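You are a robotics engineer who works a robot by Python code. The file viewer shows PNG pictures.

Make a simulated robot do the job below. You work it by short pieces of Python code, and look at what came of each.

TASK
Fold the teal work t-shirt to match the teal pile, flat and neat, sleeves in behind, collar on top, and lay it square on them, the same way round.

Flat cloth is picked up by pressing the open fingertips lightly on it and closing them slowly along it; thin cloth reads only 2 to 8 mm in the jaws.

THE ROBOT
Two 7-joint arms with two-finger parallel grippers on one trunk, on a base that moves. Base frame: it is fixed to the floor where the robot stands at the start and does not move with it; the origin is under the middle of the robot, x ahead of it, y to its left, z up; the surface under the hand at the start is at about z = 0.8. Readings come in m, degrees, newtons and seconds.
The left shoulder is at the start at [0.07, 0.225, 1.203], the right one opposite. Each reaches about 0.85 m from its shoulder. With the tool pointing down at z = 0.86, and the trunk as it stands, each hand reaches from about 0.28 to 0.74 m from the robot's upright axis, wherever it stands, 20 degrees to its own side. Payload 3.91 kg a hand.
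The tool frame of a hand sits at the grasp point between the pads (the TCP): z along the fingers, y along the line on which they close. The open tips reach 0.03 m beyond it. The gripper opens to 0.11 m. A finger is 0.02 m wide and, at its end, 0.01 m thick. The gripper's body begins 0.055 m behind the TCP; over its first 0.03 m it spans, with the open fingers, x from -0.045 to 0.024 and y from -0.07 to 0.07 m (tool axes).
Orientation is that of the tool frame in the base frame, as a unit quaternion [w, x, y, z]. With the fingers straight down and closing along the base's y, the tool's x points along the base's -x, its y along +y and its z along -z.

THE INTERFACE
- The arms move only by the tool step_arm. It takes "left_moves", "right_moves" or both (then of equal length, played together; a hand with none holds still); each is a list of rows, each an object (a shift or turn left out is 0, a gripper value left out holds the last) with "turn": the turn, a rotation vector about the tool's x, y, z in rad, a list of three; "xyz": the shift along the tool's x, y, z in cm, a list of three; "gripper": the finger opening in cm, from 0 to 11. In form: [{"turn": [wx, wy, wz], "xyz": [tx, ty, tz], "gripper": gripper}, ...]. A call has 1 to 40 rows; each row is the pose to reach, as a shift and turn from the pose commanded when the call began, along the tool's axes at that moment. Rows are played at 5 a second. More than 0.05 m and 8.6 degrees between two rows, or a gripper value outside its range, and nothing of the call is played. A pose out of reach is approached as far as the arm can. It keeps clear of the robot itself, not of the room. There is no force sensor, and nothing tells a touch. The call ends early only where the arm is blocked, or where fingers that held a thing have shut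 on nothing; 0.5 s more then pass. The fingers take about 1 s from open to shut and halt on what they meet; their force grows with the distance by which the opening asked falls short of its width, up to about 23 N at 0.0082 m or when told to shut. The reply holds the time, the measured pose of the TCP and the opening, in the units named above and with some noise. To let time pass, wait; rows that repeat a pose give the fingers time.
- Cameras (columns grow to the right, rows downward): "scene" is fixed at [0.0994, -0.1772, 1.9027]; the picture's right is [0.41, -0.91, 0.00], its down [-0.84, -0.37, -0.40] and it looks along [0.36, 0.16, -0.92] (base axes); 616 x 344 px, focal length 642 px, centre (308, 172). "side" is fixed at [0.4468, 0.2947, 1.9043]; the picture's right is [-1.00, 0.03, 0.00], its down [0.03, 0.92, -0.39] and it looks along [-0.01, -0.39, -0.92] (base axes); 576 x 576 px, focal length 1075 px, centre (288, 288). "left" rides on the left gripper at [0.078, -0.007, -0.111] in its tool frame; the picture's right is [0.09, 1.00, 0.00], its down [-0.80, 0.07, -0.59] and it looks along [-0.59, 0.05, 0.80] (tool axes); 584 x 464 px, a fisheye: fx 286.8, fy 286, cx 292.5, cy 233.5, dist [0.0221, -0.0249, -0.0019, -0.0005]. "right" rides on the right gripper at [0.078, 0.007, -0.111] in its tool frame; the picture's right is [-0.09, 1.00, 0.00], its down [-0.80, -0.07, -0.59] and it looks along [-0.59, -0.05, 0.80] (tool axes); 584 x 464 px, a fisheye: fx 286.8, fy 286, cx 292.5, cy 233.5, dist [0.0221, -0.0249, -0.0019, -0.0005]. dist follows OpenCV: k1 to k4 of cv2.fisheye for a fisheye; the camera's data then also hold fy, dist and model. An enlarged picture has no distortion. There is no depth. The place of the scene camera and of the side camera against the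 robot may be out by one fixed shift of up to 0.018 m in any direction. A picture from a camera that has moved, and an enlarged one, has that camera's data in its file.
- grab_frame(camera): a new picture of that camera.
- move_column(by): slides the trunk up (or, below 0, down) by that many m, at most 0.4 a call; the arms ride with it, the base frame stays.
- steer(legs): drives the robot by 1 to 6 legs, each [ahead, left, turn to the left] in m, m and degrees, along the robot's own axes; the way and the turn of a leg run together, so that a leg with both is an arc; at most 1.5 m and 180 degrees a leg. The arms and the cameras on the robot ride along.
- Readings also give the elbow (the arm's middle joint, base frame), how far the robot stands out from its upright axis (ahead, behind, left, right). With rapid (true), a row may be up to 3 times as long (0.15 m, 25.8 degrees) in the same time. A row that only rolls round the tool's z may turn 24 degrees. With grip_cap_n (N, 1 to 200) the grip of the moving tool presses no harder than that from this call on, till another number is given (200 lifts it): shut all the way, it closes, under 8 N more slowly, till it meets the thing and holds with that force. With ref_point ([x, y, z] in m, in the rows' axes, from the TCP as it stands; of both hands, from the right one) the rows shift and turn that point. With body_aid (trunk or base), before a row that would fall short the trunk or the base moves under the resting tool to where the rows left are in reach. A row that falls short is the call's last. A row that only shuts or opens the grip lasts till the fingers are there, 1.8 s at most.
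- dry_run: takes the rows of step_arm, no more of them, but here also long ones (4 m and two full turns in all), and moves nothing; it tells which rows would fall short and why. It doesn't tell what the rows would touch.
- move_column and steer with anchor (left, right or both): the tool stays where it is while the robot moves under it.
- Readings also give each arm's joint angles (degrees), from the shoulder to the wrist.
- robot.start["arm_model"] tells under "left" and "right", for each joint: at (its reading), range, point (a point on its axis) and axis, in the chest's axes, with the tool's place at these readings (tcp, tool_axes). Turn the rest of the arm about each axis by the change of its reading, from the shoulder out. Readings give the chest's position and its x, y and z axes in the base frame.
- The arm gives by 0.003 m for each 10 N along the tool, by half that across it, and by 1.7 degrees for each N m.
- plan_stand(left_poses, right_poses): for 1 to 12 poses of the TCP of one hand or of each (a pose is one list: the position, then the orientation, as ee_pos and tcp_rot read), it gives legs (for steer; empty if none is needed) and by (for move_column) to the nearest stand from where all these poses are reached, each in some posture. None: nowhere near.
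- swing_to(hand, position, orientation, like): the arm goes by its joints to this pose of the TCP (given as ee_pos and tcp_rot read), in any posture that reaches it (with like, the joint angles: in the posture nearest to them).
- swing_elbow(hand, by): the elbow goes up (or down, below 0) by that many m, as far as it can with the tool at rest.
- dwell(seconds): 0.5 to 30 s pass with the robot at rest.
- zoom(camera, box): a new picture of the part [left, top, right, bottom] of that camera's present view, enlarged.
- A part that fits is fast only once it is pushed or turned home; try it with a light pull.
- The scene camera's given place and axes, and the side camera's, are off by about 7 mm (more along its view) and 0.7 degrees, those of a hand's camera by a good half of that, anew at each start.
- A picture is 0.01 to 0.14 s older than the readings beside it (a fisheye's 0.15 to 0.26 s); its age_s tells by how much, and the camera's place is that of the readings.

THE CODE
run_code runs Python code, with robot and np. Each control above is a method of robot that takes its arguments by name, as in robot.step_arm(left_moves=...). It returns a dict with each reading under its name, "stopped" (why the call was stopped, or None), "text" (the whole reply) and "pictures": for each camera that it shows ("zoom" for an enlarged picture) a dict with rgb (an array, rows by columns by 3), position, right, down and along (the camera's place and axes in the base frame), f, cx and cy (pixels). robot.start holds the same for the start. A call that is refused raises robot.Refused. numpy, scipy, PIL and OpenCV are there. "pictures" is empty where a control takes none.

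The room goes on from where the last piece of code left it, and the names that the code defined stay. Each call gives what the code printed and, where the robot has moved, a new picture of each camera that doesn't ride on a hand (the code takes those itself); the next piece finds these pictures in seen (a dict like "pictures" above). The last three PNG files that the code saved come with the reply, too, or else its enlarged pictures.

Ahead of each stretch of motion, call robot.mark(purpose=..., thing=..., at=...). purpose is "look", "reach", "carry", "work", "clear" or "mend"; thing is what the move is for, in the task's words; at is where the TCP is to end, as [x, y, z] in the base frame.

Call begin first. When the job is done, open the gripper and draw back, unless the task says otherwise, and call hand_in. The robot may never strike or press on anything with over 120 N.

Request:
begin()

```text
The code runs in /workdir/runs/start0.
clock: 0.0
left_ee_pos: [0.4852, 0.1154, 1.061]
left_tcp_rot: [0.001, 0.0, 1.0, 0.0]
left_grip_width: 0.1101
left_joint angles: [128.0, 26.1, -117.4, 99.4, -75.5, 31.5, 159.2]
left_elbow: [0.294, 0.341, 1.366]
right_ee_pos: [0.3826, -0.2257, 1.036]
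right_tcp_rot: [-0.001, 0.001, 1.0, 0.0]
right_grip_width: 0.1101
right_joint angles: [140.1, 52.9, -126.7, 127.9, -77.2, 25.4, 158.4]
right_elbow: [0.203, -0.455, 1.344]
trunk travel left (down, up): [-0.698, 0.242]
robot x, y, heading: [0.0008, -0.0008, 0.0]
stands out: [0.53, 0.26, 0.41, 0.53]
chest position: [0.0046, -0.0008, 1.2023]
chest axes: [[1.0, 0.0, -0.0038], [0.0, 1.0, 0.0006], [0.0038, -0.0006, 1.0]]
at 0 s; pictures: scene, side
```

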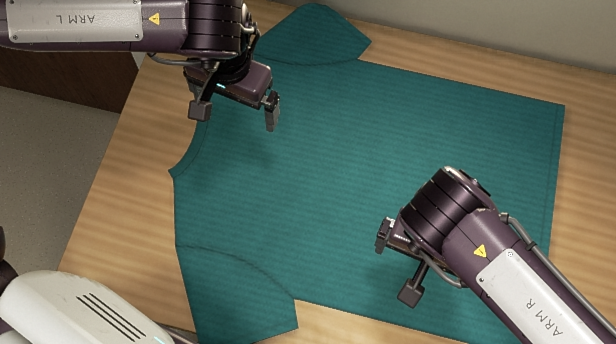

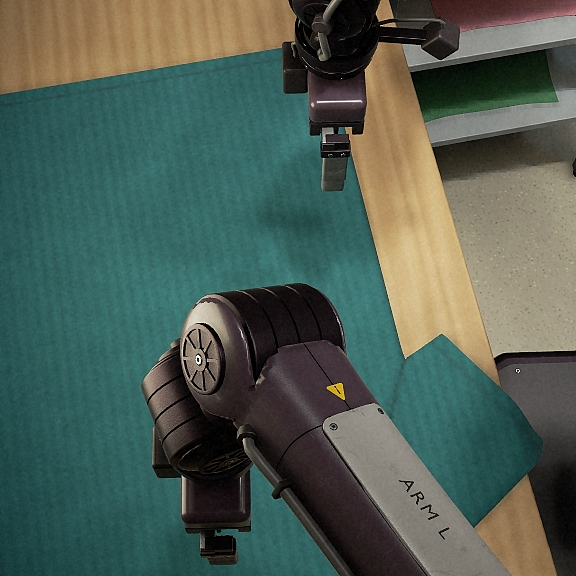

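```python
from PIL import Image
import json
print(robot.start.keys())
for k,v in robot.start.items():
    if k not in ('pictures','text'): print(k, v)
L=robot.grab_frame(camera='left'); R=robot.grab_frame(camera='right')
for n,r in (('left',L),('right',R)):
    p=r['pictures'][n]
    print({k:v for k,v in p.items() if k!='rgb'})
    Image.fromarray(p['rgb']).resize((1168,928),Image.LANCZOS).save(n+'0.png')
for n,p in robot.start['pictures'].items():
    print(n,{k:v for k,v in p.items() if k!='rgb'})
```

```text
dict_keys(['stopped', 'text', 'clock', 'left_ee_pos', 'left_tcp_rot', 'left_grip_width', 'left_joint angles', 'left_elbow', 'right_ee_pos', 'right_tcp_rot', 'right_grip_width', 'right_joint angles', 'right_elbow', 'trunk travel left (down, up)', 'robot x, y, heading', 'stands out', 'chest position', 'chest axes', 'pictures', 'arm_model'])
stopped None
clock 0.0
left_ee_pos [0.4852, 0.1154, 1.061]
left_tcp_rot [0.001, 0.0, 1.0, 0.0]
left_grip_width 0.1101
left_joint angles [128.0, 26.1, -117.4, 99.4, -75.5, 31.5, 159.2]
left_elbow [0.294, 0.341, 1.366]
right_ee_pos [0.3826, -0.2257, 1.036]
right_tcp_rot [-0.001, 0.001, 1.0, 0.0]
right_grip_width 0.1101
right_joint angles [140.1, 52.9, -126.7, 127.9, -77.2, 25.4, 158.4]
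right_elbow [0.203, -0.455, 1.344]
trunk travel left (down, up) [-0.698, 0.242]
robot x, y, heading [0.0008, -0.0008, 0.0]
stands out [0.53, 0.26, 0.41, 0.53]
chest position [0.0046, -0.0008, 1.2023]
chest axes [[1.0, 0.0, -0.0038], [0.0, 1.0, 0.0006], [0.0038, -0.0006, 1.0]]
arm_model {'left': {'at': [128.05, 26.06, -117.39, 99.39, -75.53, 31.48, 159.21], 'range': [[-66.0, 170.0], [-23.0, 147.0], [-147.0, 147.0], [2.0, 144.0], [-84.0, 84.0], [-115.0, 115.0], [-172.0, 172.0]], 'point': [[0.0654, 0.1558, 0.0003], [0.0654, 0.2258, 0.0003], [0.1289, 0.2653, 0.0504], [0.2888, 0.3417, 0.1648], [0.4381, 0.103, 0.116], [0.4753, 0.1169, 0.0524], [0.4758, 0.1169, -0.0026]], 'axis': [[0.0, -1.0, 0.0006], [-0.6194, 0.0005, 0.7851], [-0.7053, -0.4396, -0.5561], [0.3913, 0.4127, -0.8225], [-0.7923, -0.3036, -0.5293], [-0.3555, 0.9347, -0.004], [-0.0091, 0.0008, 1.0]], 'slides': [False, False, False, False, False, False, False], 'tcp': [0.477, 0.1167, -0.1376], 'tool_axes': [[-1.0, -0.0006, -0.0091], [-0.0006, 1.0, -0.0008], [0.0091, -0.0008, -1.0]]}, 'right': {'at': [140.12, 52.91, -126.69, 127.85, -77.24, 25.42, 158.41], 'range': [[-66.0, 170.0], [-23.0, 147.0], [-147.0, 147.0], [2.0, 144.0], [-84.0, 84.0], [-115.0, 115.0], [-172.0, 172.0]], 'point': [[0.0654, -0.1542, 0.0005], [0.0654, -0.2242, 0.0006], [0.1, -0.296, 0.0424], [0.1982, -0.4538, 0.1422], [0.343, -0.2121, 0.0946], [0.3734, -0.2241, 0.0271], [0.3737, -0.2242, -0.0279]], 'axis': [[0.0, -1.0, 0.0006], [0.7699, -0.0004, -0.6382], [0.3849, -0.7974, 0.4648], [-0.3132, 0.3608, 0.8785], [0.8366, -0.3329, 0.435], [0.3691, 0.9294, 0.0013], [0.0065, -0.0012, -1.0]], 'slides': [False, False, False, False, False, False, False], 'tcp': [0.3746, -0.2243, -0.1629], 'tool_axes': [[-1.0, 0.0012, -0.0065], [0.0013, 1.0, -0.0012], [0.0065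, -0.0012, -1.0]]}}
{'position': array([0.4064, 0.1093, 1.1724]), 'right': array([-8.93e-02,  9.96e-01, -3.00e-04]), 'down': array([0.7993, 0.0718, 0.5967]), 'along': array([ 0.5943,  0.053 , -0.8025]), 'f': 286.8, 'cx': 292.5, 'cy': 233.5, 'fy': 286.0, 'dist': array([ 0.0221, -0.0249, -0.0019, -0.0005]), 'model': 'fisheye', 'age_s': 0.212}
{'position': array([ 0.3049, -0.22  ,  1.1472]), 'right': array([ 8.840e-02,  9.961e-01, -3.000e-04]), 'down': array([ 0.8007, -0.0709,  0.5948]), 'along': array([ 0.5925, -0.0528, -0.8039]), 'f': 286.8, 'cx': 292.5, 'cy': 233.5, 'fy': 286.0, 'dist': array([ 0.0221, -0.0249, -0.0019, -0.0005]), 'model': 'fisheye', 'age_s': 0.22}
scene {'position': array([ 0.0994, -0.1772,  1.9027]), 'right': array([ 0.4062, -0.9138,  0.    ]), 'down': array([-0.8393, -0.373 , -0.3955]), 'along': array([ 0.3614,  0.1606, -0.9185]), 'f': 641.9, 'cx': 308.0, 'cy': 172.0, 'age_s': 0.101}
right {'position': array([ 0.3049, -0.22  ,  1.1472]), 'right': array([ 8.840e-02,  9.961e-01, -3.000e-04]), 'down': array([ 0.8007, -0.0709,  0.5948]), 'along': array([ 0.5925, -0.0528, -0.8039]), 'f': 286.8, 'cx': 292.5, 'cy': 233.5, 'fy': 286.0, 'dist': array([ 0.0221, -0.0249, -0.0019, -0.0005]), 'model': 'fisheye', 'age_s': 0.22}
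left {'position': array([0.4064, 0.1093, 1.1724]), 'right': array([-8.93e-02,  9.96e-01, -3.00e-04]), 'down': array([0.7993, 0.0718, 0.5967]), 'along': array([ 0.5943,  0.053 , -0.8025]), 'f': 286.8, 'cx': 292.5, 'cy': 233.5, 'fy': 286.0, 'dist': array([ 0.0221, -0.0249, -0.0019, -0.0005]), 'model': 'fisheye', 'age_s': 0.212}
side {'position': array([0.4468, 0.2947, 1.9043]), 'right': array([-0.9996,  0.0277,  0.    ]), 'down': array([ 0.0256,  0.9222, -0.3858]), 'along': array([-0.0107, -0.3857, -0.9226]), 'f': 1074.8, 'cx': 288.0, 'cy': 288.0, 'age_s': 0.052}
at 0 s; pictures: left0.png, right0.png
```

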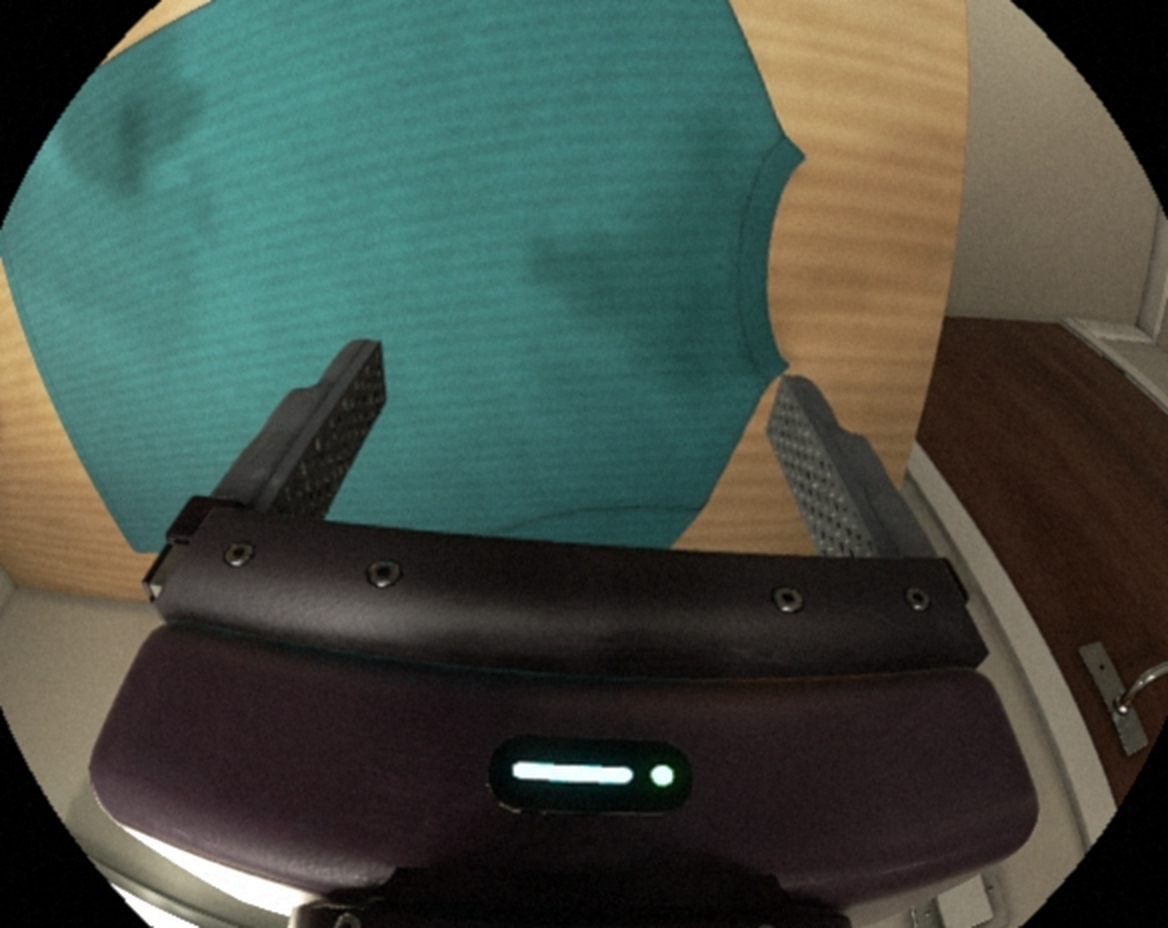

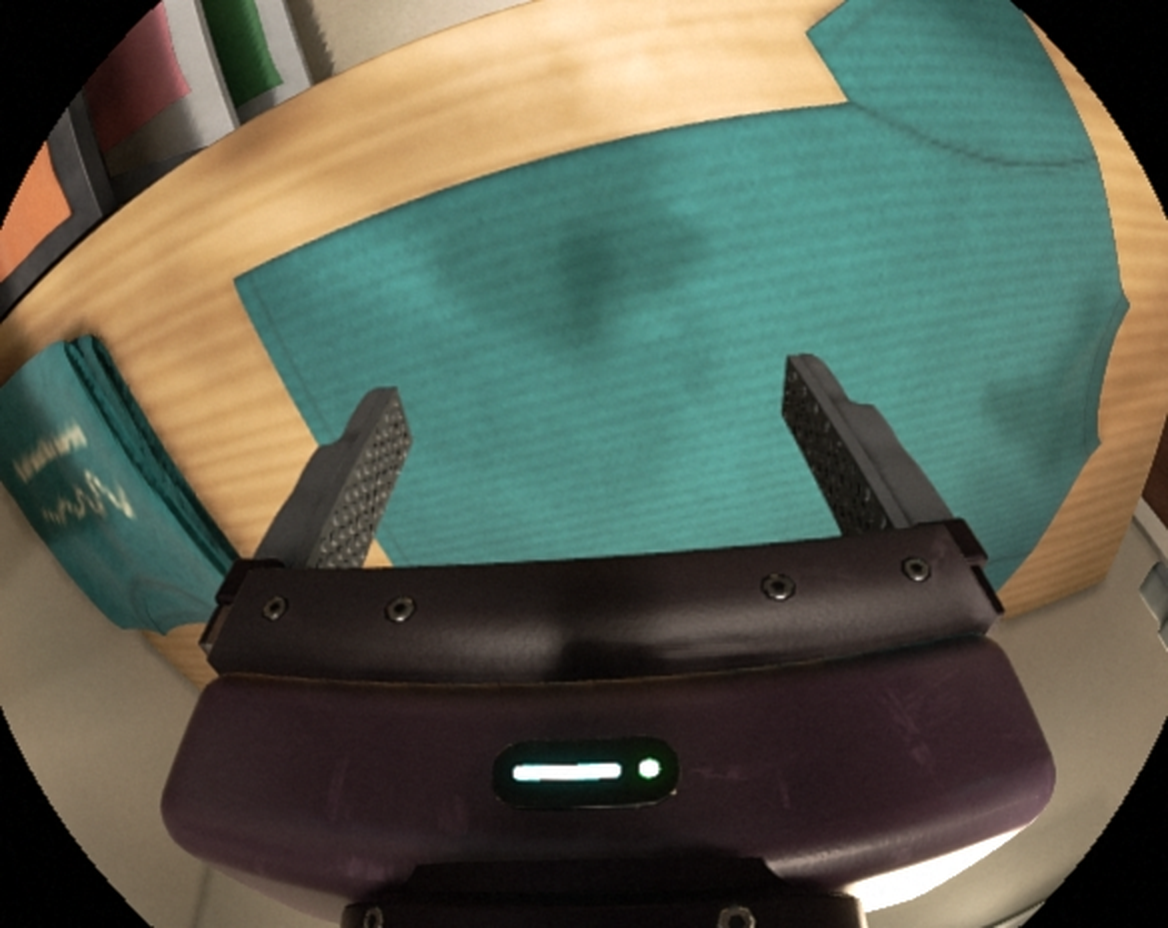

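```python
import cv2
from PIL import ImageDraw
def proj(p,P):
    P=np.asarray(P,float); d=P-p['position']
    x=d@p['right']; y=d@p['down']; z=d@p['along']
    if p.get('model')=='fisheye':
        r=np.hypot(x,y); th=np.arctan2(r,z); k=p['dist']
        td=th*(1+k[0]*th**2+k[1]*th**4+k[2]*th**6+k[3]*th**8)
        s=td/np.maximum(r,1e-9)
        u=p['f']*x*s+p['cx']; v=p['fy']*y*s+p['cy']
        bad=th>1.35
    else:
        u=p['f']*x/z+p['cx']; v=p.get('fy',p['f'])*y/z+p['cy']; bad=z<=0
    u=np.where(bad,-1e4,u); v=np.where(bad,-1e4,v)
    return np.stack([u,v],-1)
def ray(p,uv):
    u,v=uv
    a=(u-p['cx'])/p['f']; b=(v-p['cy'])/p.get('fy',p['f'])
    if p.get('model')=='fisheye':
        td=np.hypot(a,b); k=p['dist']; th=td
        for _ in range(30):
            th=td/(1+k[0]*th**2+k[1]*th**4+k[2]*th**6+k[3]*th**8)
        s=np.sin(th)/max(td,1e-9)
        d=a*s*p['right']+b*s*p['down']+np.cos(th)*p['along']
    else:
        d=a*p['right']+b*p['down']+p['along']
    return d/np.linalg.norm(d)
def bp(p,uv,z=0.8):
    d=ray(p,uv); t=(z-p['position'][2])/d[2]
    return p['position']+t*d
def tri(obs):
    A=np.zeros((3,3)); b=np.zeros(3)
    for p,uv in obs:
        d=ray(p,uv); M=np.eye(3)-np.outer(d,d); A+=M; b+=M@p['position']
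    X=np.linalg.solve(A,b)
    return X,[float(np.linalg.norm(np.cross(X-p['position'],ray(p,uv)))) for p,uv in obs]
def ortho(p,z=0.8,xr=(0.0,1.1),yr=(-1.0,0.5),res=0.00125,grid=0.1,name=None,pts=None):
    # up = +x, left = +y
    xs=np.arange(xr[1],xr[0],-res); ys=np.arange(yr[1],yr[0],-res)
    X,Y=np.meshgrid(xs,ys,indexing='ij')
    uv=proj(p,np.stack([X,Y,np.full_like(X,z)],-1)).astype(np.float32)
    im=cv2.remap(p['rgb'],uv[...,0],uv[...,1],cv2.INTER_CUBIC)
    I=Image.fromarray(im); D=ImageDraw.Draw(I,'RGBA')
    if grid:
        for x in np.arange(np.ceil(xr[0]/grid)*grid,xr[1],grid):
            r=(xr[1]-x)/res; D.line([(0,r),(I.width,r)],fill=(255,255,255,70)); D.text((2,r),'%.2f'%x,fill=(255,255,0,255))
        for y in np.arange(np.ceil(yr[0]/grid)*grid,yr[1],grid):
            c=(yr[1]-y)/res; D.line([(c,0),(c,I.height)],fill=(255,255,255,70)); D.text((c+2,2),'%.2f'%y,fill=(255,255,0,255))
    if pts is not None:
        for q in pts:
            c=(yr[1]-q[1])/res; r=(xr[1]-q[0])/res
            D.ellipse([c-3,r-3,c+3,r+3],outline=(255,0,0,255))
    if name: I.save(name)
    return I
P0=dict(robot.start['pictures']); P0['left']=L['pictures']['left']; P0['right']=R['pictures']['right']
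ortho(P0['scene'],name='o_scene.png'); ortho(P0['right'],name='o_right.png'); ortho(P0['left'],name='o_left.png')
```

```text
at 0 s; pictures: o_scene.png, o_right.png, o_left.png
```

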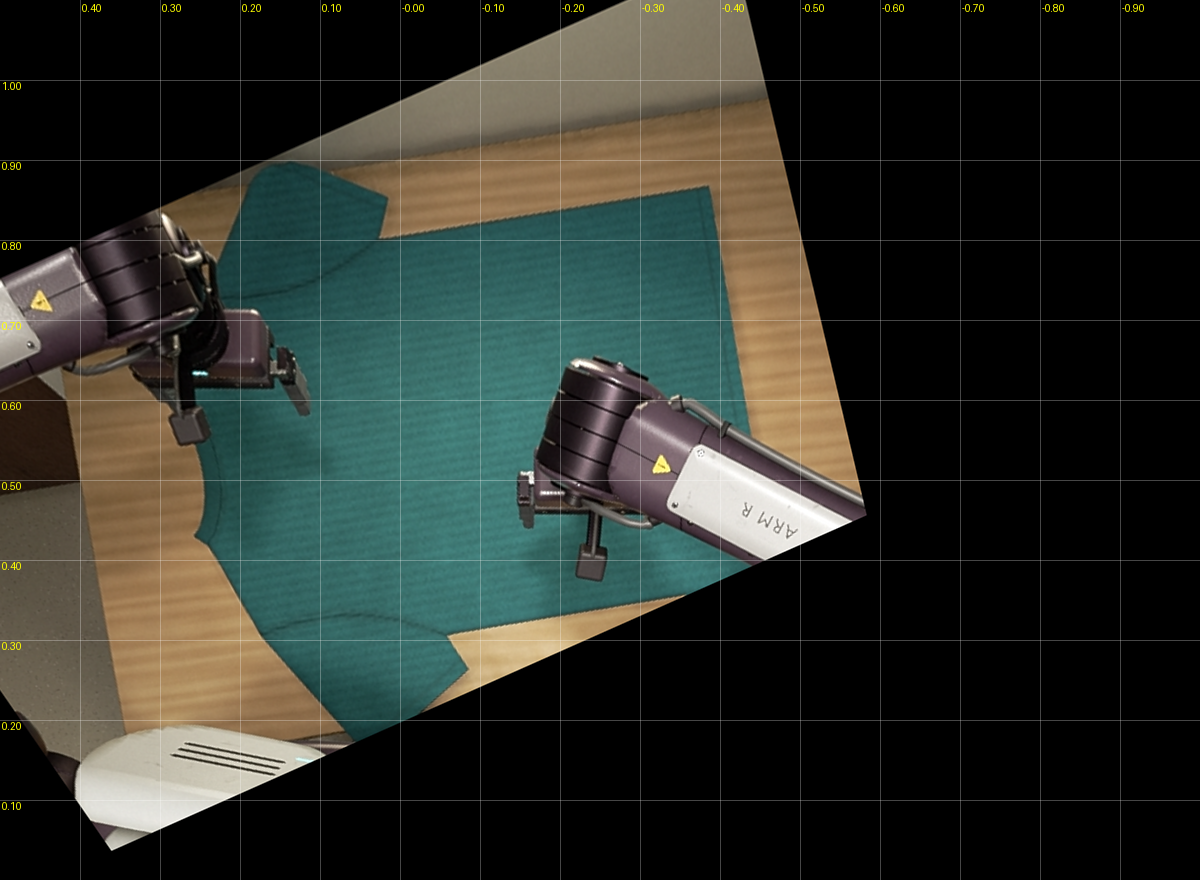

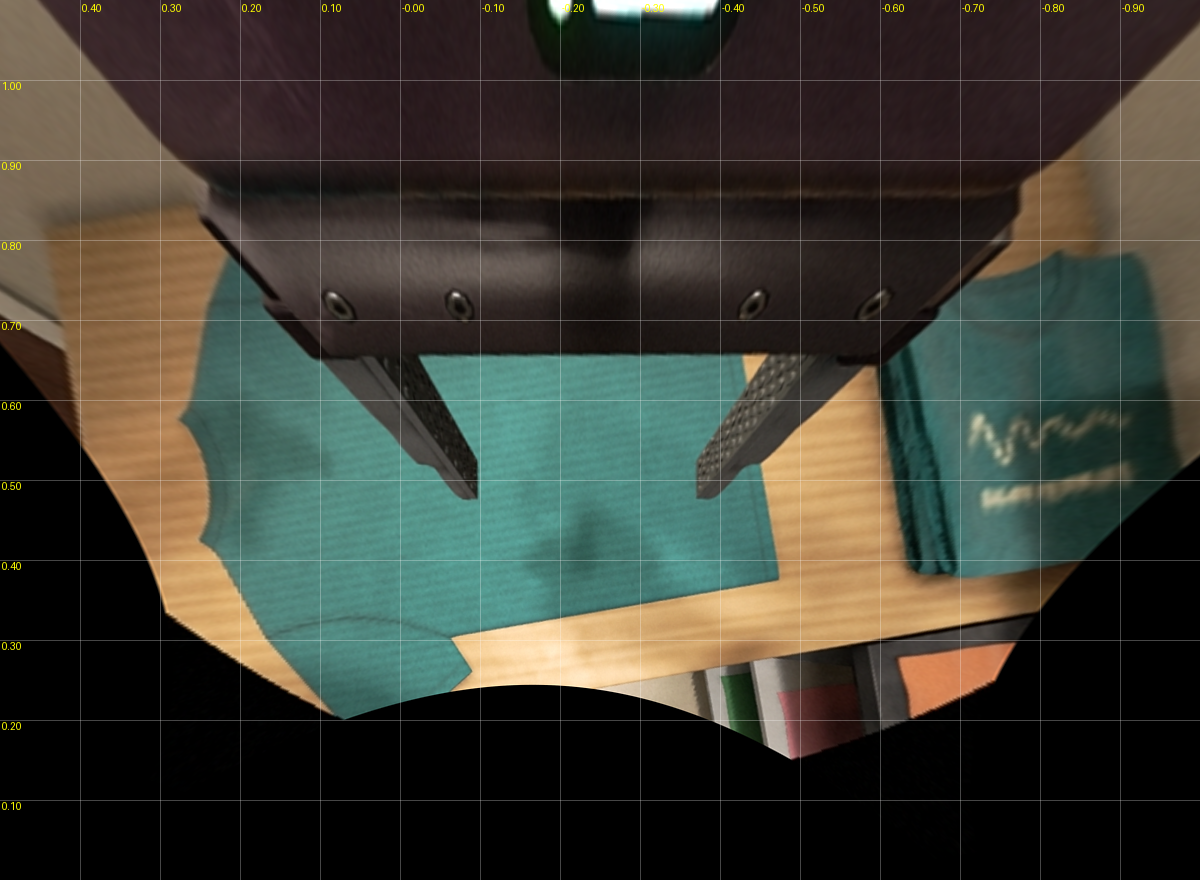

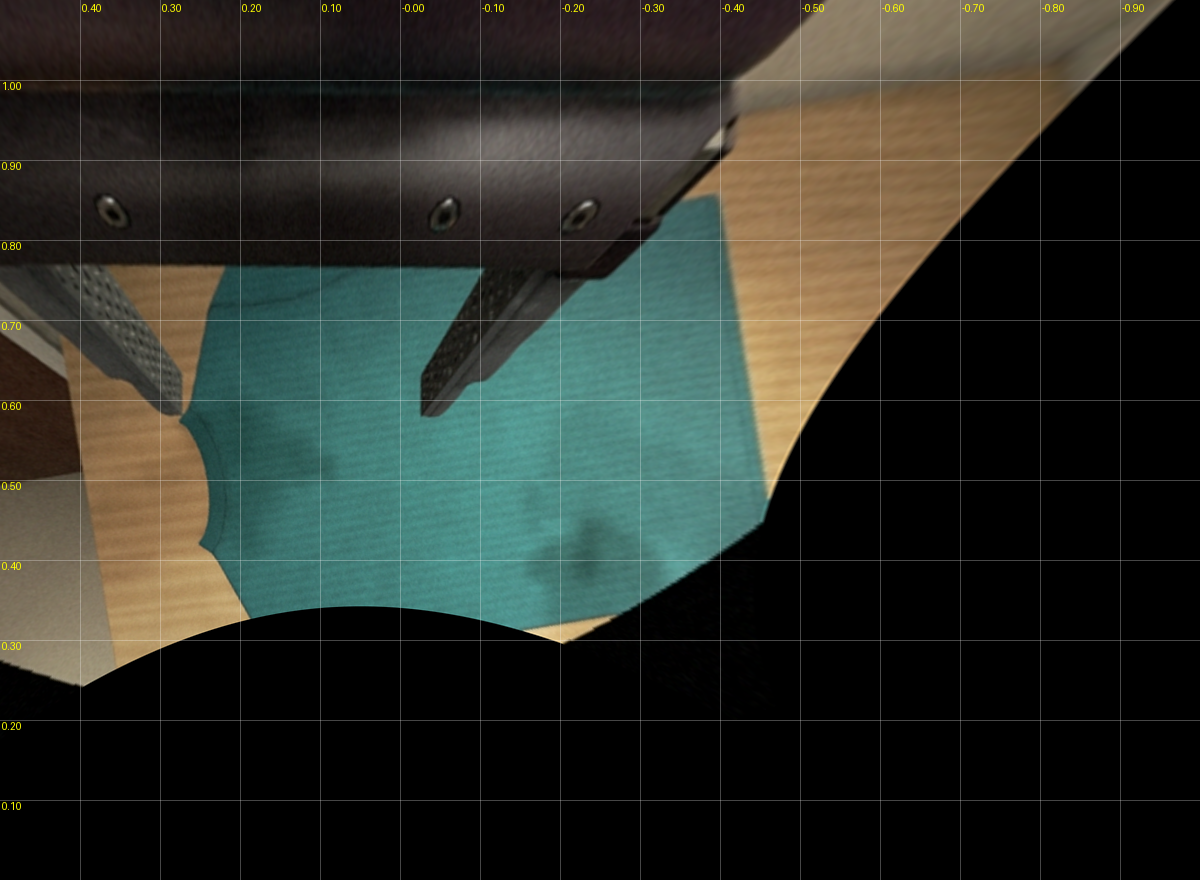

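```python
Z=robot.zoom(camera='right',box=[0,150,170,340])
z=Z['pictures']['zoom']; print({k:v for k,v in z.items() if k!='rgb'}, z['rgb'].shape)
Image.fromarray(z['rgb']).save('z1.png')
ortho(P0['side'],name='o_side.png',xr=(0.05,0.85),yr=(-0.6,0.3),res=0.001)
ortho(z,z=0.84,name='o_pile.png',xr=(0.25,0.95),yr=(-1.05,-0.35),res=0.0008,grid=0.05)
```

```text
{'position': array([ 0.3049, -0.22  ,  1.1472]), 'right': array([ 8.840e-02,  9.961e-01, -3.000e-04]), 'down': array([ 0.8007, -0.0709,  0.5948]), 'along': array([ 0.5925, -0.0528, -0.8039]), 'f': 417.6, 'cx': 773.2, 'cy': 256.3, 'age_s': 0.22} (584, 584, 3)
at 0 s; pictures: z1.png, o_side.png, o_pile.png
```

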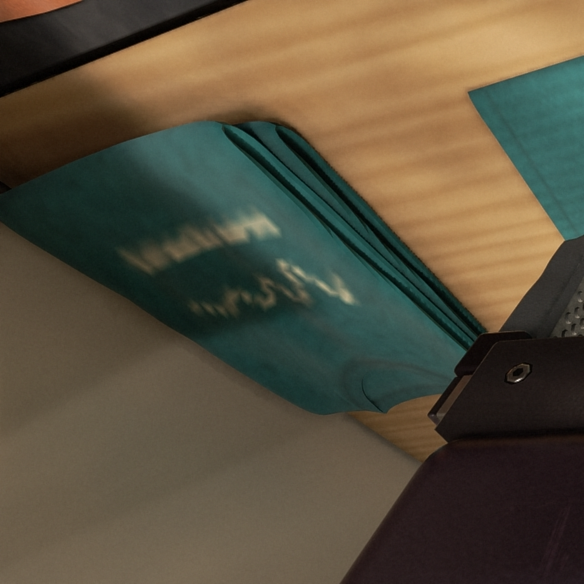

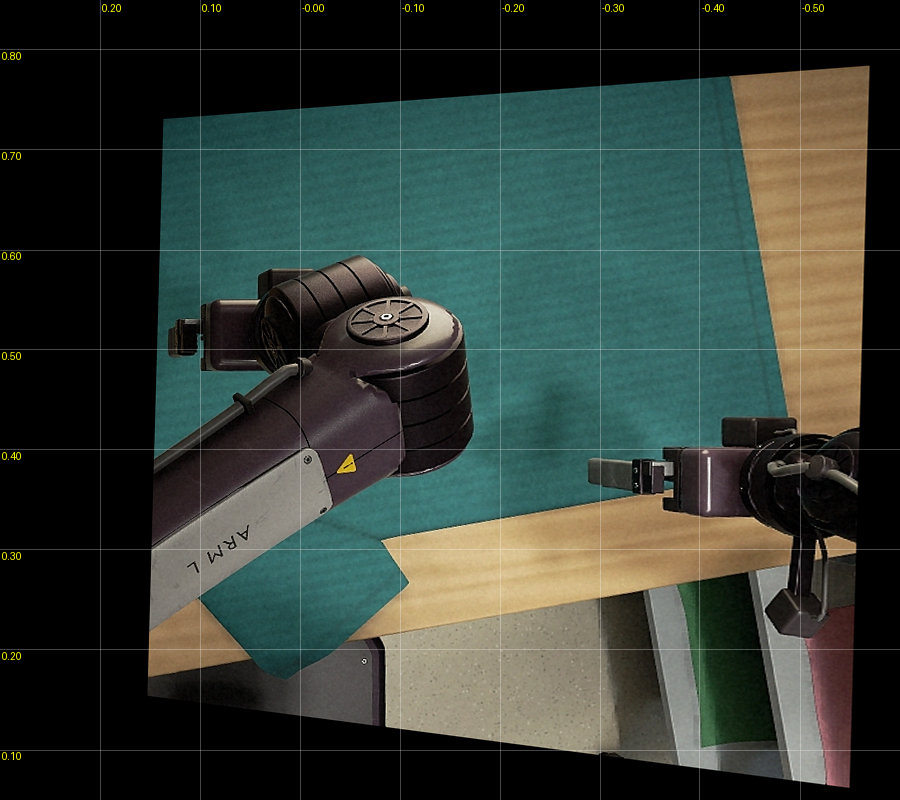

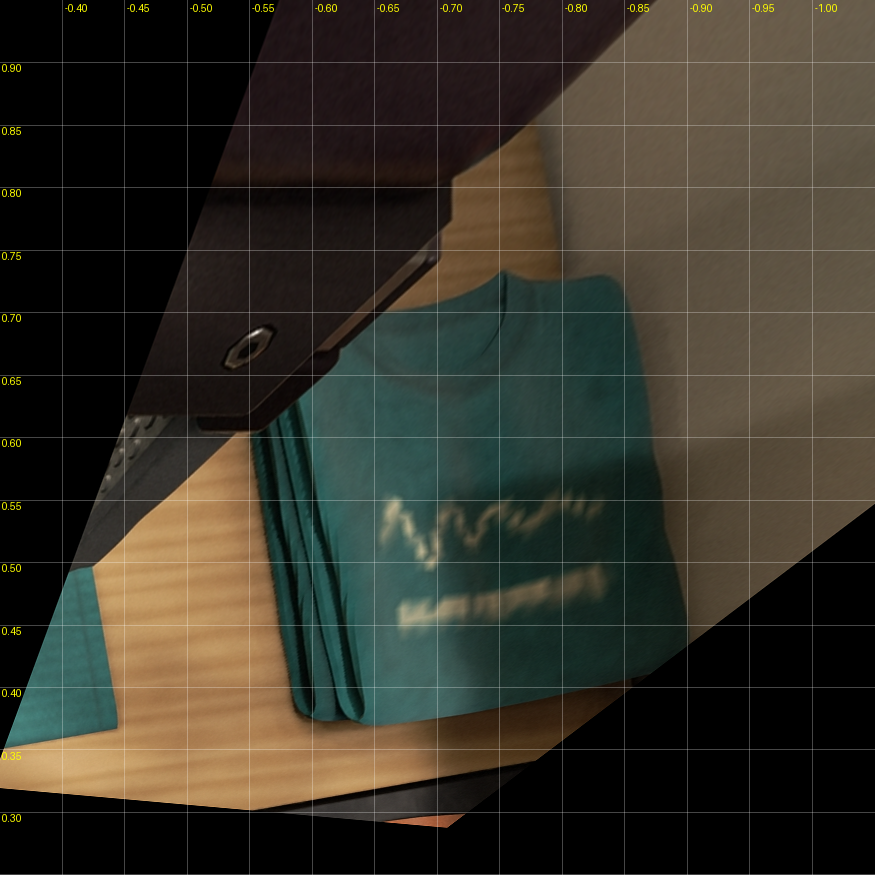

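```python
def zoom(cam,box,name=None):
    z=robot.zoom(camera=cam,box=box)['pictures']['zoom']
    if name: Image.fromarray(z['rgb']).save(name)
    return z
za=zoom('side',[376,300,576,576],'za.png')
zb=zoom('side',[376,0,576,200],'zb.png')
zc=zoom('right',[0,0,200,170],'zc.png')
for z in (za,zb,zc): print(z['rgb'].shape,z['f'],z['cx'],z['cy'])
```

```text
(576, 576, 3) 2243.1 -25.0 -25.0
(576, 576, 3) 3095.5 -253.4 829.4
(584, 584, 3) 305.5 655.1 655.1
at 0 s; pictures: za.png, zb.png, zc.png
```

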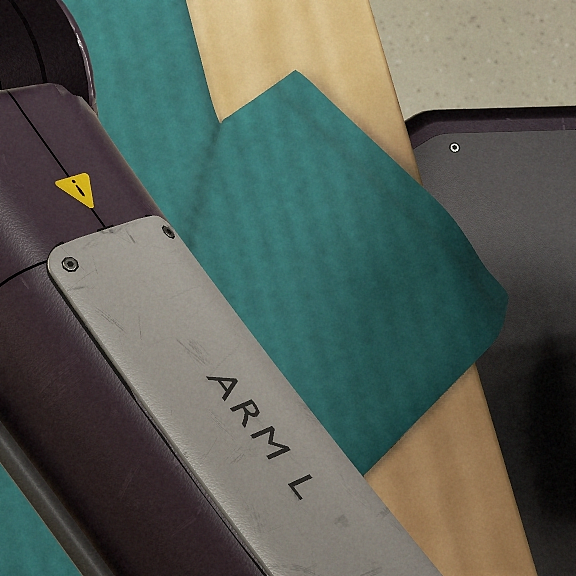

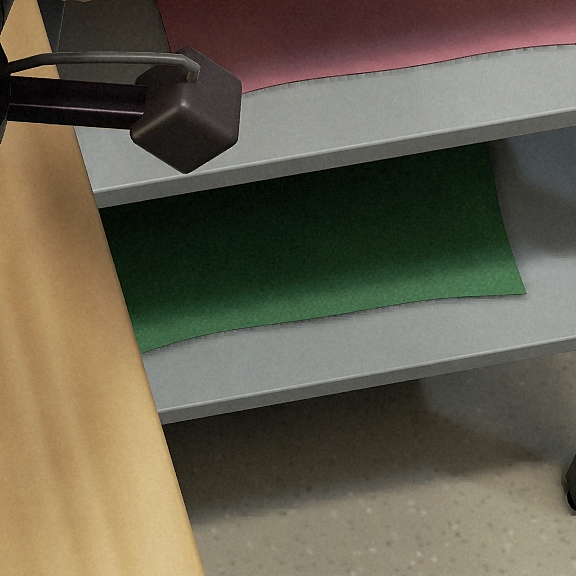

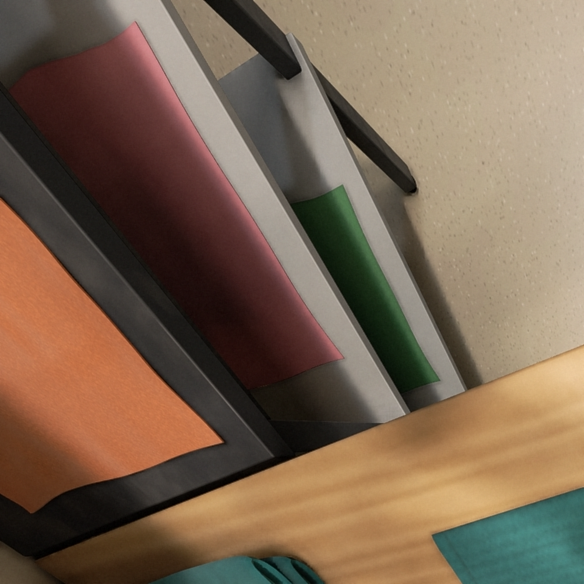

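```python
zd=zoom('scene',[230,0,400,95],'zd.png')
ze=zoom('scene',[120,90,290,230],'ze.png')
zf=zoom('scene',[130,220,350,344],'zf.png')
for z in (zd,ze,zf): print(z['rgb'].shape,z['f'],z['cx'],z['cy'])
```

```text
(344, 616, 3) 2324.4 282.7 622.8
(344, 616, 3) 1577.3 561.1 201.5
(344, 616, 3) 1780.8 496.6 -133.2
at 0 s; pictures: zd.png, ze.png, zf.png
```

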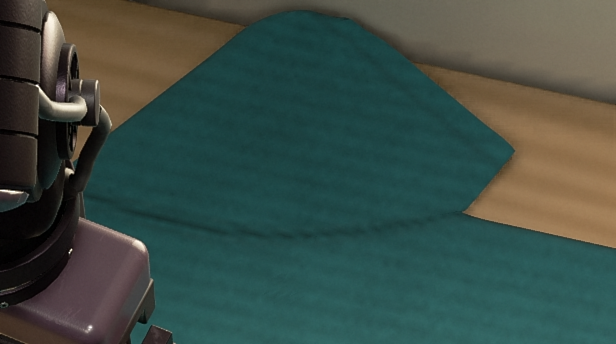

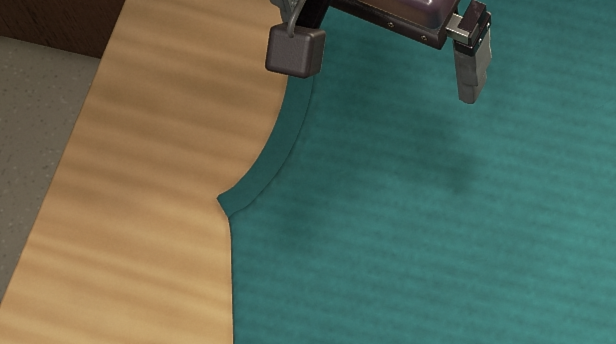

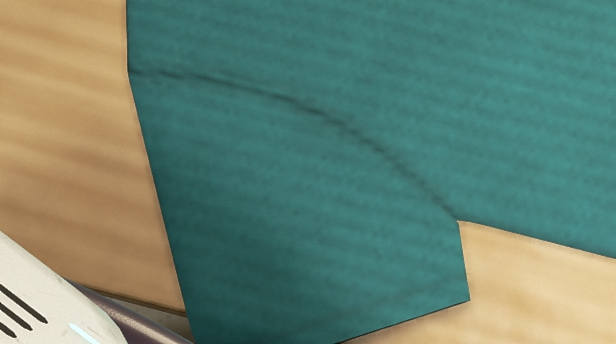

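```python
np.set_printoptions(precision=4,suppress=True)
TH=np.radians(9.7)
U=np.array([np.cos(TH),np.sin(TH),0]); V=np.array([-np.sin(TH),np.cos(TH),0]); Zv=np.array([0,0,1.])
def uvz(X): return np.array([X@U,X@V,X[2]])
def W(u,v,z): return u*U+v*V+z*Zv
z1=Z['pictures']['zoom']
obs={'armpit':[(zf,(458,220)),(za,(221,122)),(P0['right'],(424.3,50.3))],
'sleevelow':[(zf,(470,300)),(za,(296,70)),(P0['right'],(403.3,16.3))],
'collarN':[(ze,(218,198)),(P0['left'],(402,78.3)),(P0['right'],(564.8,151.3))],
'collarN2':[(P0['left'],(402,78.3)),(P0['right'],(564.8,151.3))],
'collarF':[(P0['left'],(394.3,182.8)),(P0['right'],(549.8,220.8))],
'hemF':[(P0['scene'],(565,105)),(P0['left'],(67,275))],
'green':[(zb,(526,294)),(zc,(344,184))],
'leg':[(zb,(574,510)),(zc,(413,192))]}
for k,o in obs.items():
    X,e=tri(o); print(k,X,uvz(X),np.round(e,4),'| at .8:',[uvz(bp(p,q))[:2] for p,q in o])
print('hemN',uvz(bp(z1,(469,92))),uvz(bp(zc,(432,535))))
for n,p,q in [('farpit',zd,(465,212)),('farlow',zd,(515,151)),('farsh',zd,(85,195)),('fartop@edge',zd,(245,28)),('farhem@edge',zd,(420,65)),('fartip',zd,(305,10)),('nearsh',zf,(128,72)),('neartop@edge',za,(475,363)),('nearhem@edge',za,(420,180)),('neartip',za,(508,300)),
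  ('tablefar1',zd,(140,5)),('tablefar2',zd,(610,100)),('tablefar3',P0['scene'],(612,72)),('tablenear1',za,(370,0)),('tablenear2',za,(538,575)),('tn3',zc,(583,345)),('tn4',zc,(40,560)),('tl',ze,(125,0)),('tl2',ze,(0,305))]:
    print(n,uvz(bp(p,q)))
print('leg floor',uvz(bp(zc,(413,192),0)),uvz(bp(zb,(574,510),0)))
for zz in (0.2,0.3,0.4): print('basecorner',zz,bp(za,(412,115),zz),bp(za,(575,105),zz))
```

```text
armpit [ 0.3053 -0.0687  0.8201] [ 0.2894 -0.1191  0.8201] [0.008  0.0077 0.0032] | at .8: [array([ 0.2909, -0.1101]), array([ 0.2906, -0.1315]), array([ 0.2883, -0.1123])]
sleevelow [ 0.2653 -0.0949  0.8227] [ 0.2455 -0.1383  0.8227] [0.0083 0.0075 0.0021] | at .8: [array([ 0.2453, -0.1296]), array([ 0.2452, -0.1518]), array([ 0.2432, -0.1313])]
collarN [0.4243 0.2526 0.8013] [0.4608 0.1775 0.8013] [0.0052 0.0034 0.0021] | at .8: [array([0.4667, 0.1796]), array([0.4575, 0.1774]), array([0.4594, 0.1765])]
collarN2 [0.4221 0.2515 0.8002] [0.4584 0.1768 0.8002] [0.001 0.001] | at .8: [array([0.4575, 0.1774]), array([0.4594, 0.1765])]
collarF [0.5755 0.2778 0.7982] [0.6141 0.1769 0.7982] [0.0005 0.0005] | at .8: [array([0.6127, 0.1764]), array([0.6128, 0.1745])]
hemF [ 0.8552 -0.3866  0.8076] [ 0.7778 -0.5251  0.8076] [0.0068 0.0068] | at .8: [array([ 0.7908, -0.5271]), array([ 0.7761, -0.5331])]
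green [-0.0164 -0.6412  0.4038] [-0.1242 -0.6292  0.4038] [0.0073 0.0073] | at .8: [array([ 0.0337, -0.4113]), array([ 0.0853, -0.4338])]
leg [-0.1322 -0.6841  0.0749] [-0.2456 -0.6521  0.0749] [0.0028 0.0028] | at .8: [array([ 0.0444, -0.3094]), array([ 0.0995, -0.392 ])]
hemN [ 0.2914 -0.5278  0.8   ] [ 0.2914 -0.5284  0.8   ]
farpit [ 0.7957 -0.1116  0.8   ]
farlow [ 0.8424 -0.1303  0.8   ]
farsh [0.7542 0.0974 0.8   ]
fartop@edge [0.8872 0.0393 0.8   ]
farhem@edge [ 0.8868 -0.0649  0.8   ]
fartip [0.9082 0.0087 0.8   ]
nearsh [0.3309 0.1196 0.8   ]
neartop@edge [0.1966 0.0162 0.8   ]
nearhem@edge [ 0.1977 -0.0809  0.8   ]
neartip [ 0.1714 -0.0114  0.8   ]
tablefar1 [0.888  0.1028 0.8   ]
tablefar2 [ 0.8899 -0.1757  0.8   ]
tablefar3 [ 0.89   -0.6114  0.8   ]
tablenear1 [ 0.1967 -0.1825  0.8   ]
tablenear2 [0.1958 0.1213 0.8   ]
tn3 [ 0.1959 -0.3107  0.8   ]
tn4 [ 0.2002 -0.983   0.8   ]
tl [0.613  0.3095 0.8   ]
tl2 [0.3451 0.3075 0.8   ]
leg floor [-0.2782 -0.6771  0.    ] [-0.2785 -0.6895  0.    ]
basecorner 0.2 [ 0.0798 -0.2863  0.2   ] [-0.0521 -0.2912  0.2   ]
basecorner 0.3 [ 0.1014 -0.2522  0.3   ] [-0.0228 -0.2568  0.3   ]
basecorner 0.4 [ 0.1229 -0.2182  0.4   ] [ 0.0065 -0.2224  0.4   ]
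at 0 s; pictures: none, as the robot has not moved
```

```python
from scipy.spatial.transform import Rotation as Rot, Slerp
def q2R(q): return Rot.from_quat([q[1],q[2],q[3],q[0]]).as_matrix()
def R2q(R):
    q=Rot.from_matrix(R).as_quat(); return [float(q[3]),float(q[0]),float(q[1]),float(q[2])]
def rv(ax,deg): return Rot.from_rotvec(np.asarray(ax,float)/np.linalg.norm(ax)*np.radians(deg)).as_matrix()
def Rt(head,tu=0,tv=0):
    # tool x (camera side) heading in table frame (0=+u, 90=+v); tu: fingers lean toward +u ; tv: toward +v
    x=np.cos(np.radians(head))*U+np.sin(np.radians(head))*V; z=-Zv; y=np.cross(z,x)
    R=np.stack([x,y,z],1)
    a=-tu*V+tv*U; n=np.linalg.norm(a)
    return rv(a,n)@R if n>1e-9 else R
def pose(tip,R): # from fingertip centre (table frame) to TCP pose list
    return [float(a) for a in (W(*tip)-0.03*R[:,2])]+R2q(R)
def ps(l,r):
    try:
        kw={}
        if l: kw['left_poses']=l
        if r: kw['right_poses']=r
        a=robot.plan_stand(**kw); return a['text']
    except robot.Refused as e: return 'REF '+str(e)
print(Rt(0,30)[:,2],Rt(0,0,30)[:,2])
print('near',ps([pose((0.21,0.0,0.8),Rt(90))],[pose((0.31,-0.51,0.8),Rt(270))]))
print('far vertical',ps([pose((0.86,0.0,0.8),Rt(90))],[pose((0.77,-0.51,0.8),Rt(270))]))
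print('far 30',ps([pose((0.86,0.0,0.8),Rt(180,30))],[pose((0.77,-0.51,0.8),Rt(180,30))]))
for tu,tv in ((0,0),(15,-15),(25,-25),(35,-35)):
    print('pile',tu,ps([pose((0.58,-0.73,0.85),Rt(90,tu,tv))],[pose((0.58,-0.92,0.85),Rt(90,tu,tv))]))
```

```text
[ 0.4929  0.0842 -0.866 ] [-0.0842  0.4929 -0.866 ]
near legs: []
by: 0.0
far vertical legs: [[0.225, -0.075, 0.0]]
by: -0.2
far 30 legs: [[0.225, -0.075, 0.0]]
by: 0.0
pile 0 legs: None
by: None
pile 15 legs: [[0.225, -0.3, 0.0], [0.0, 0.0, -15.0]]
by: -0.1
pile 25 legs: [[0.225, -0.3, 0.0], [0.0, 0.0, -15.0]]
by: -0.2
pile 35 legs: [[0.15, -0.3, 0.0], [0.0, 0.0, -15.0]]
by: -0.1
at 0 s; pictures: scene, side
```

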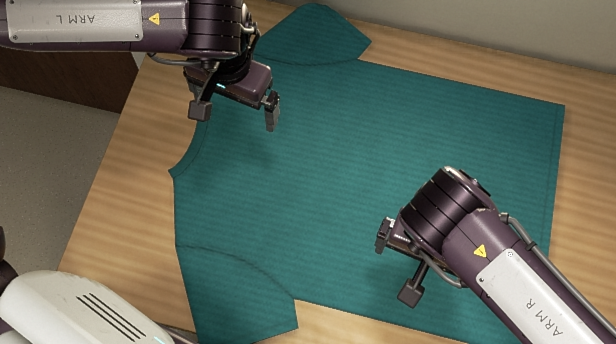

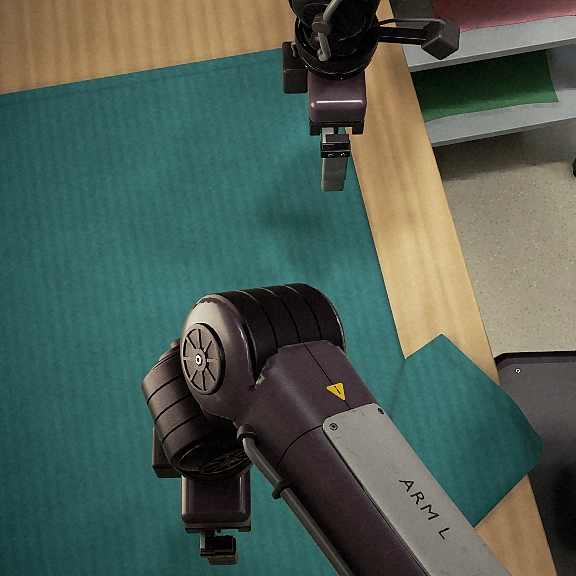

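```python
for tip in [(0.75,0.2,0.9),(0.80,0.2,0.9),(0.85,0.2,0.9),(0.9,0.2,0.9),(0.95,0.2,0.9),(1.0,0.2,0.9),(1.1,0.2,0.9),(1.3,0.2,0.9),(-1.0,0.5,0.9),(0.1,1.3,0.9)]:
    print('L',tip,ps([pose(tip,Rt(180))],None).replace('\n',' '))
for tip in [(0.75,-0.3,0.9),(0.85,-0.3,0.9),(0.9,-0.3,0.9),(0.95,-0.3,0.9),(1.0,-0.3,0.9),(0.1,-0.9,1.0),(0.1,-1.0,1.0),(0.1,-1.1,1.0),(0.1,-1.2,1.0),(0.1,-1.3,1.0),(0.58,-0.92,0.85)]:
    print('R',tip,ps(None,[pose(tip,Rt(180))]).replace('\n',' '))
```

```text
L (0.75, 0.2, 0.9) legs: [[0.15, 0.0, 0.0]] by: 0.0
L (0.8, 0.2, 0.9) legs: [[0.225, -0.075, 0.0]] by: 0.0
L (0.85, 0.2, 0.9) legs: [[0.15, 0.0, 0.0], [0.0, 0.0, -30.0]] by: 0.0
L (0.9, 0.2, 0.9) legs: [[0.15, 0.0, 0.0], [0.0, 0.0, -30.0]] by: -0.1
L (0.95, 0.2, 0.9) legs: [[0.15, 0.0, 0.0], [0.0, 0.0, -30.0]] by: 0.0
L (1.0, 0.2, 0.9) legs: [[0.375, 0.675, 0.0], [0.0, 0.0, -60.0]] by: 0.0
L (1.1, 0.2, 0.9) legs: [[0.45, 0.675, 0.0], [0.0, 0.0, -60.0]] by: 0.0
L (1.3, 0.2, 0.9) legs: None by: None
L (-1.0, 0.5, 0.9) legs: [[-0.675, 0.0, 0.0]] by: 0.0
L (0.1, 1.3, 0.9) legs: [[0.0, 0.6, 0.0]] by: 0.0
R (0.75, -0.3, 0.9) legs: [[0.225, -0.075, 0.0]] by: 0.0
R (0.85, -0.3, 0.9) legs: [[0.225, 0.0, 0.0], [0.0, 0.0, 15.0]] by: -0.1
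R (0.9, -0.3, 0.9) legs: [[0.225, -0.15, 0.0], [0.0, 0.0, 30.0]] by: -0.1
R (0.95, -0.3, 0.9) legs: [[0.225, -0.15, 0.0], [0.0, 0.0, 30.0]] by: 0.0
R (1.0, -0.3, 0.9) legs: None by: None
R (0.1, -0.9, 1.0) legs: [[0.0, -0.15, 0.0]] by: 0.0
R (0.1, -1.0, 1.0) legs: [[0.15, -0.225, 0.0]] by: 0.0
R (0.1, -1.1, 1.0) legs: [[0.15, -0.3, 0.0]] by: 0.0
R (0.1, -1.2, 1.0) legs: None by: None
R (0.1, -1.3, 1.0) legs: None by: None
R (0.58, -0.92, 0.85) legs: [[0.225, -0.3, 0.0]] by: 0.0
at 0 s; pictures: scene, side
```

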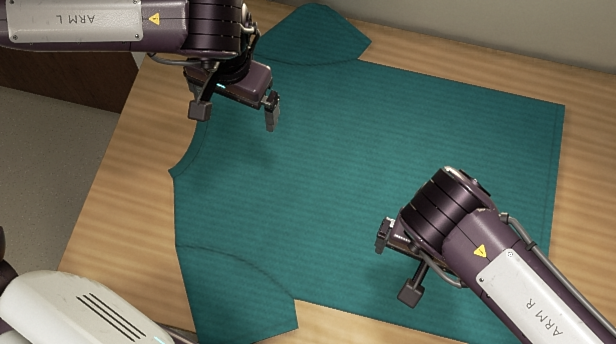

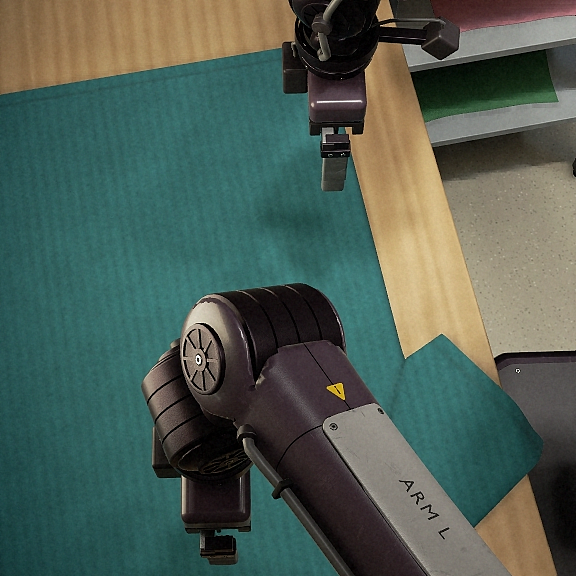

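```python
from scipy.interpolate import CubicSpline, PchipInterpolator
from scipy.spatial.transform import RotationSpline
cmd={}; last={}
def sync(r,hands=('left','right')):
    last.update({k:v for k,v in r.items() if k not in('pictures',)})
    for h in hands:
        cmd[h]=[np.array(r[h+'_ee_pos'],float),q2R(r[h+'_tcp_rot']),cmd[h][2] if h in cmd else 11.0]
sync(robot.start)
def tipof(p,R): return uvz(p+0.03*R[:,2])
def ctip(h): return tipof(cmd[h][0],cmd[h][1])
def mtip(h,r=None):
    r=r or last; return tipof(np.array(r[h+'_ee_pos']),q2R(r[h+'_tcp_rot']))
def mkrows(h,seq,T=None):
    p0,R0,_=cmd[h]; rows=[]
    for tip,R,g in seq:
        p=W(*tip)-0.03*R[:,2]
        if T is not None: p=T[0]@p+T[1]; R=T[0]@R
        row={'xyz':[float(a) for a in R0.T@(p-p0)*100],'turn':[float(a) for a in Rot.from_matrix(R0.T@R).as_rotvec()]}
        if g is not None: row['gripper']=float(np.clip(g,0,11))
        rows.append(row)
    return rows
def steps(h,seq):
    P=[cmd[h][0]]+[W(*t)-0.03*R[:,2] for t,R,g in seq]; Rs=[cmd[h][1]]+[R for t,R,g in seq]
    return (max(np.linalg.norm(P[i+1]-P[i]) for i in range(len(seq))), max(np.degrees(Rot.from_matrix(Rs[i].T@Rs[i+1]).magnitude()) for i in range(len(seq))))
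def report(r):
    print('t',r['clock'],'stopped',r['stopped'],'base',r['robot x, y, heading'],'chest z',r['chest position'][2])
    for h in('left','right'):
        print(' ',h,'tip',mtip(h,r),'err mm',np.round((mtip(h,r)-ctip(h))*1000,1),'grip',r[h+'_grip_width'],'q',r[h+'_joint angles'],'elbow',uvz(np.array(r[h+'_elbow'])))
def play(l=None,r=None,**kw):
    a={}
    if l: a['left_moves']=mkrows('left',l)
    if r: a['right_moves']=mkrows('right',r)
    res=robot.step_arm(**a,**kw)
    for h,s in(('left',l),('right',r)):
        if s:
            tip,R,_=s[-1]; gs=[g for _,_,g in s if g is not None]
            cmd[h]=[W(*tip)-0.03*R[:,2],R,gs[-1] if gs else cmd[h][2]]
    last.update({k:v for k,v in res.items() if k!='pictures'})
    report(res)
    if res['stopped']: print(res['text'])
    return res
def standT(u,v,hd=0):
    # maps world poses, as seen from a stand (table frame), to the present stand
    x,y,h=last['robot x, y, heading']
    Rz=rv(Zv,h-(9.7+hd)); return Rz,np.array([x,y,0])-Rz@W(u,v,0)
def dry(l=None,r=None,T=None):
    a={}
    if l: a['left_moves']=mkrows('left',l,T)
    if r: a['right_moves']=mkrows('right',r,T)
    try: return robot.dry_run(**a)['text']
    except robot.Refused as e: return 'REF '+str(e)
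def arc(u0,u1,v,z0,z1,hk,head,t0,t1,n):
    out=[]
    for i in range(1,n+1):
        a=np.pi*i/n; s=(1-np.cos(a))/2
        out.append(((u0+(u1-u0)*s,v,z0+(z1-z0)*s+hk*abs(u1-u0)/2*np.sin(a)),Rt(head,t0+(t1-t0)*i/n),None))
    return out
for st in [(0.0,-0.24),(0.05,-0.24),(0.11,-0.28)]:
    l=[((0.21,0,0.88),Rt(180),None),((0.21,0,0.8),Rt(180),None)]+arc(0.21,0.60,0,0.8,0.82,0.9,180,0,-35,8)
    r=[((0.32,-0.51,0.88),Rt(270),None),((0.32,-0.51,0.8),Rt(270),None)]+arc(0.32,0.49,-0.51,0.8,0.82,0.9,270,0,-35,8)
    print(st,dry(l,r,standT(*st)))
for st in [(0.11,-0.28),(0.15,-0.24),(0.19,-0.24)]:
    l=[((0.84,0,0.88),Rt(180,25),None),((0.865,0,0.8),Rt(180,25),None)]+arc(0.865,0.47,0,0.8,0.82,0.9,180,25,50,8)
    r=[((0.76,-0.51,0.88),Rt(270),None),((0.76,-0.51,0.8),Rt(270),None)]+arc(0.76,0.59,-0.51,0.8,0.82,0.9,270,0,35,8)
    print(st,dry(l,r,standT(*st)))
```

```text
(0.0, -0.24) left hand would fall short: row 1, 2, 3, 4, 8, 9, 10 (row 1: joint 4, 5, 7 at its end (1 is at the shoulder); short by 0.107 m and 0.0 degrees; no clear posture reaches the last pose from here; it does with the base 0.2 m ahead and 0.0 to the left; it does with the tool turned by [0.0, -30.0, 0.0] degrees about the base axes; with body_aid the robot looks for a place from which the rows are in reach)
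right hand would fall short: row 10 (row 10: joint 3, 5 at its end (1 is at the shoulder); short by 0.022 m and 3.0 degrees; the last pose is in reach with the trunk moved by 0.1 m; with body_aid the robot looks for a place from which the rows are in reach)
(0.05, -0.24) left hand would fall short: row 1, 2, 3, 4, 5, 9, 10 (row 1: joint 5, 7 at its end (1 is at the shoulder); short by 0.21 m and 0.0 degrees; no clear posture reaches the last pose from here; it does with the base 0.1 m ahead and 0.0 to the left; it does with the tool turned by [9.0, -11.0, -6.0] degrees about the base axes; with body_aid the robot looks for a place from which the rows are in reach)
right hand would fall short: row 1 (row 1: joint 4, 5 at its end (1 is at the shoulder); short by 0.016 m and 8.0 degrees; another posture of the arm reaches the last pose; with body_aid the robot looks for a place from which the rows are in reach)
(0.11, -0.28) left hand would fall short: row 1, 2, 3, 4, 5, 10 (row 1: joint 5, 7 at its end (1 is at the shoulder); short by 0.26 m and 0.0 degrees; the last pose is in reach with the trunk moved by 0.1 m; with body_aid the robot looks for a place from which the rows are in reach)
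right hand would fall short: row 1, 2, 3, 4 (row 1: joint 4, 5 at its end (1 is at the shoulder); short by 0.114 m and 48.0 degrees; another posture of the arm reaches the last pose; with body_aid the robot looks for a place from which the rows are in reach)
(0.11, -0.28) left hand would fall short: row 8, 9, 10 (row 8: joint 4 at its end (1 is at the shoulder); short by 0.025 m and 1.0 degrees; another posture of the arm reaches the last pose; with body_aid the robot looks for a place from which the rows are in reach)
(0.15, -0.24) left hand would fall short: row 7, 8, 9, 10 (row 7: joint 4 at its end (1 is at the shoulder); short by 0.004 m and 0.0 degrees; another posture of the arm reaches the last pose; with body_aid the robot looks for a place from which the rows are in reach)
(0.19, -0.24) left hand would fall short: row 7, 8, 9, 10 (row 7: joint 4 at its end (1 is at the shoulder); short by 0.04 m and 2.0 degrees; another posture of the arm reaches the last pose; with body_aid the robot looks for a place from which the rows are in reach)
at 0 s; pictures: scene, side
```

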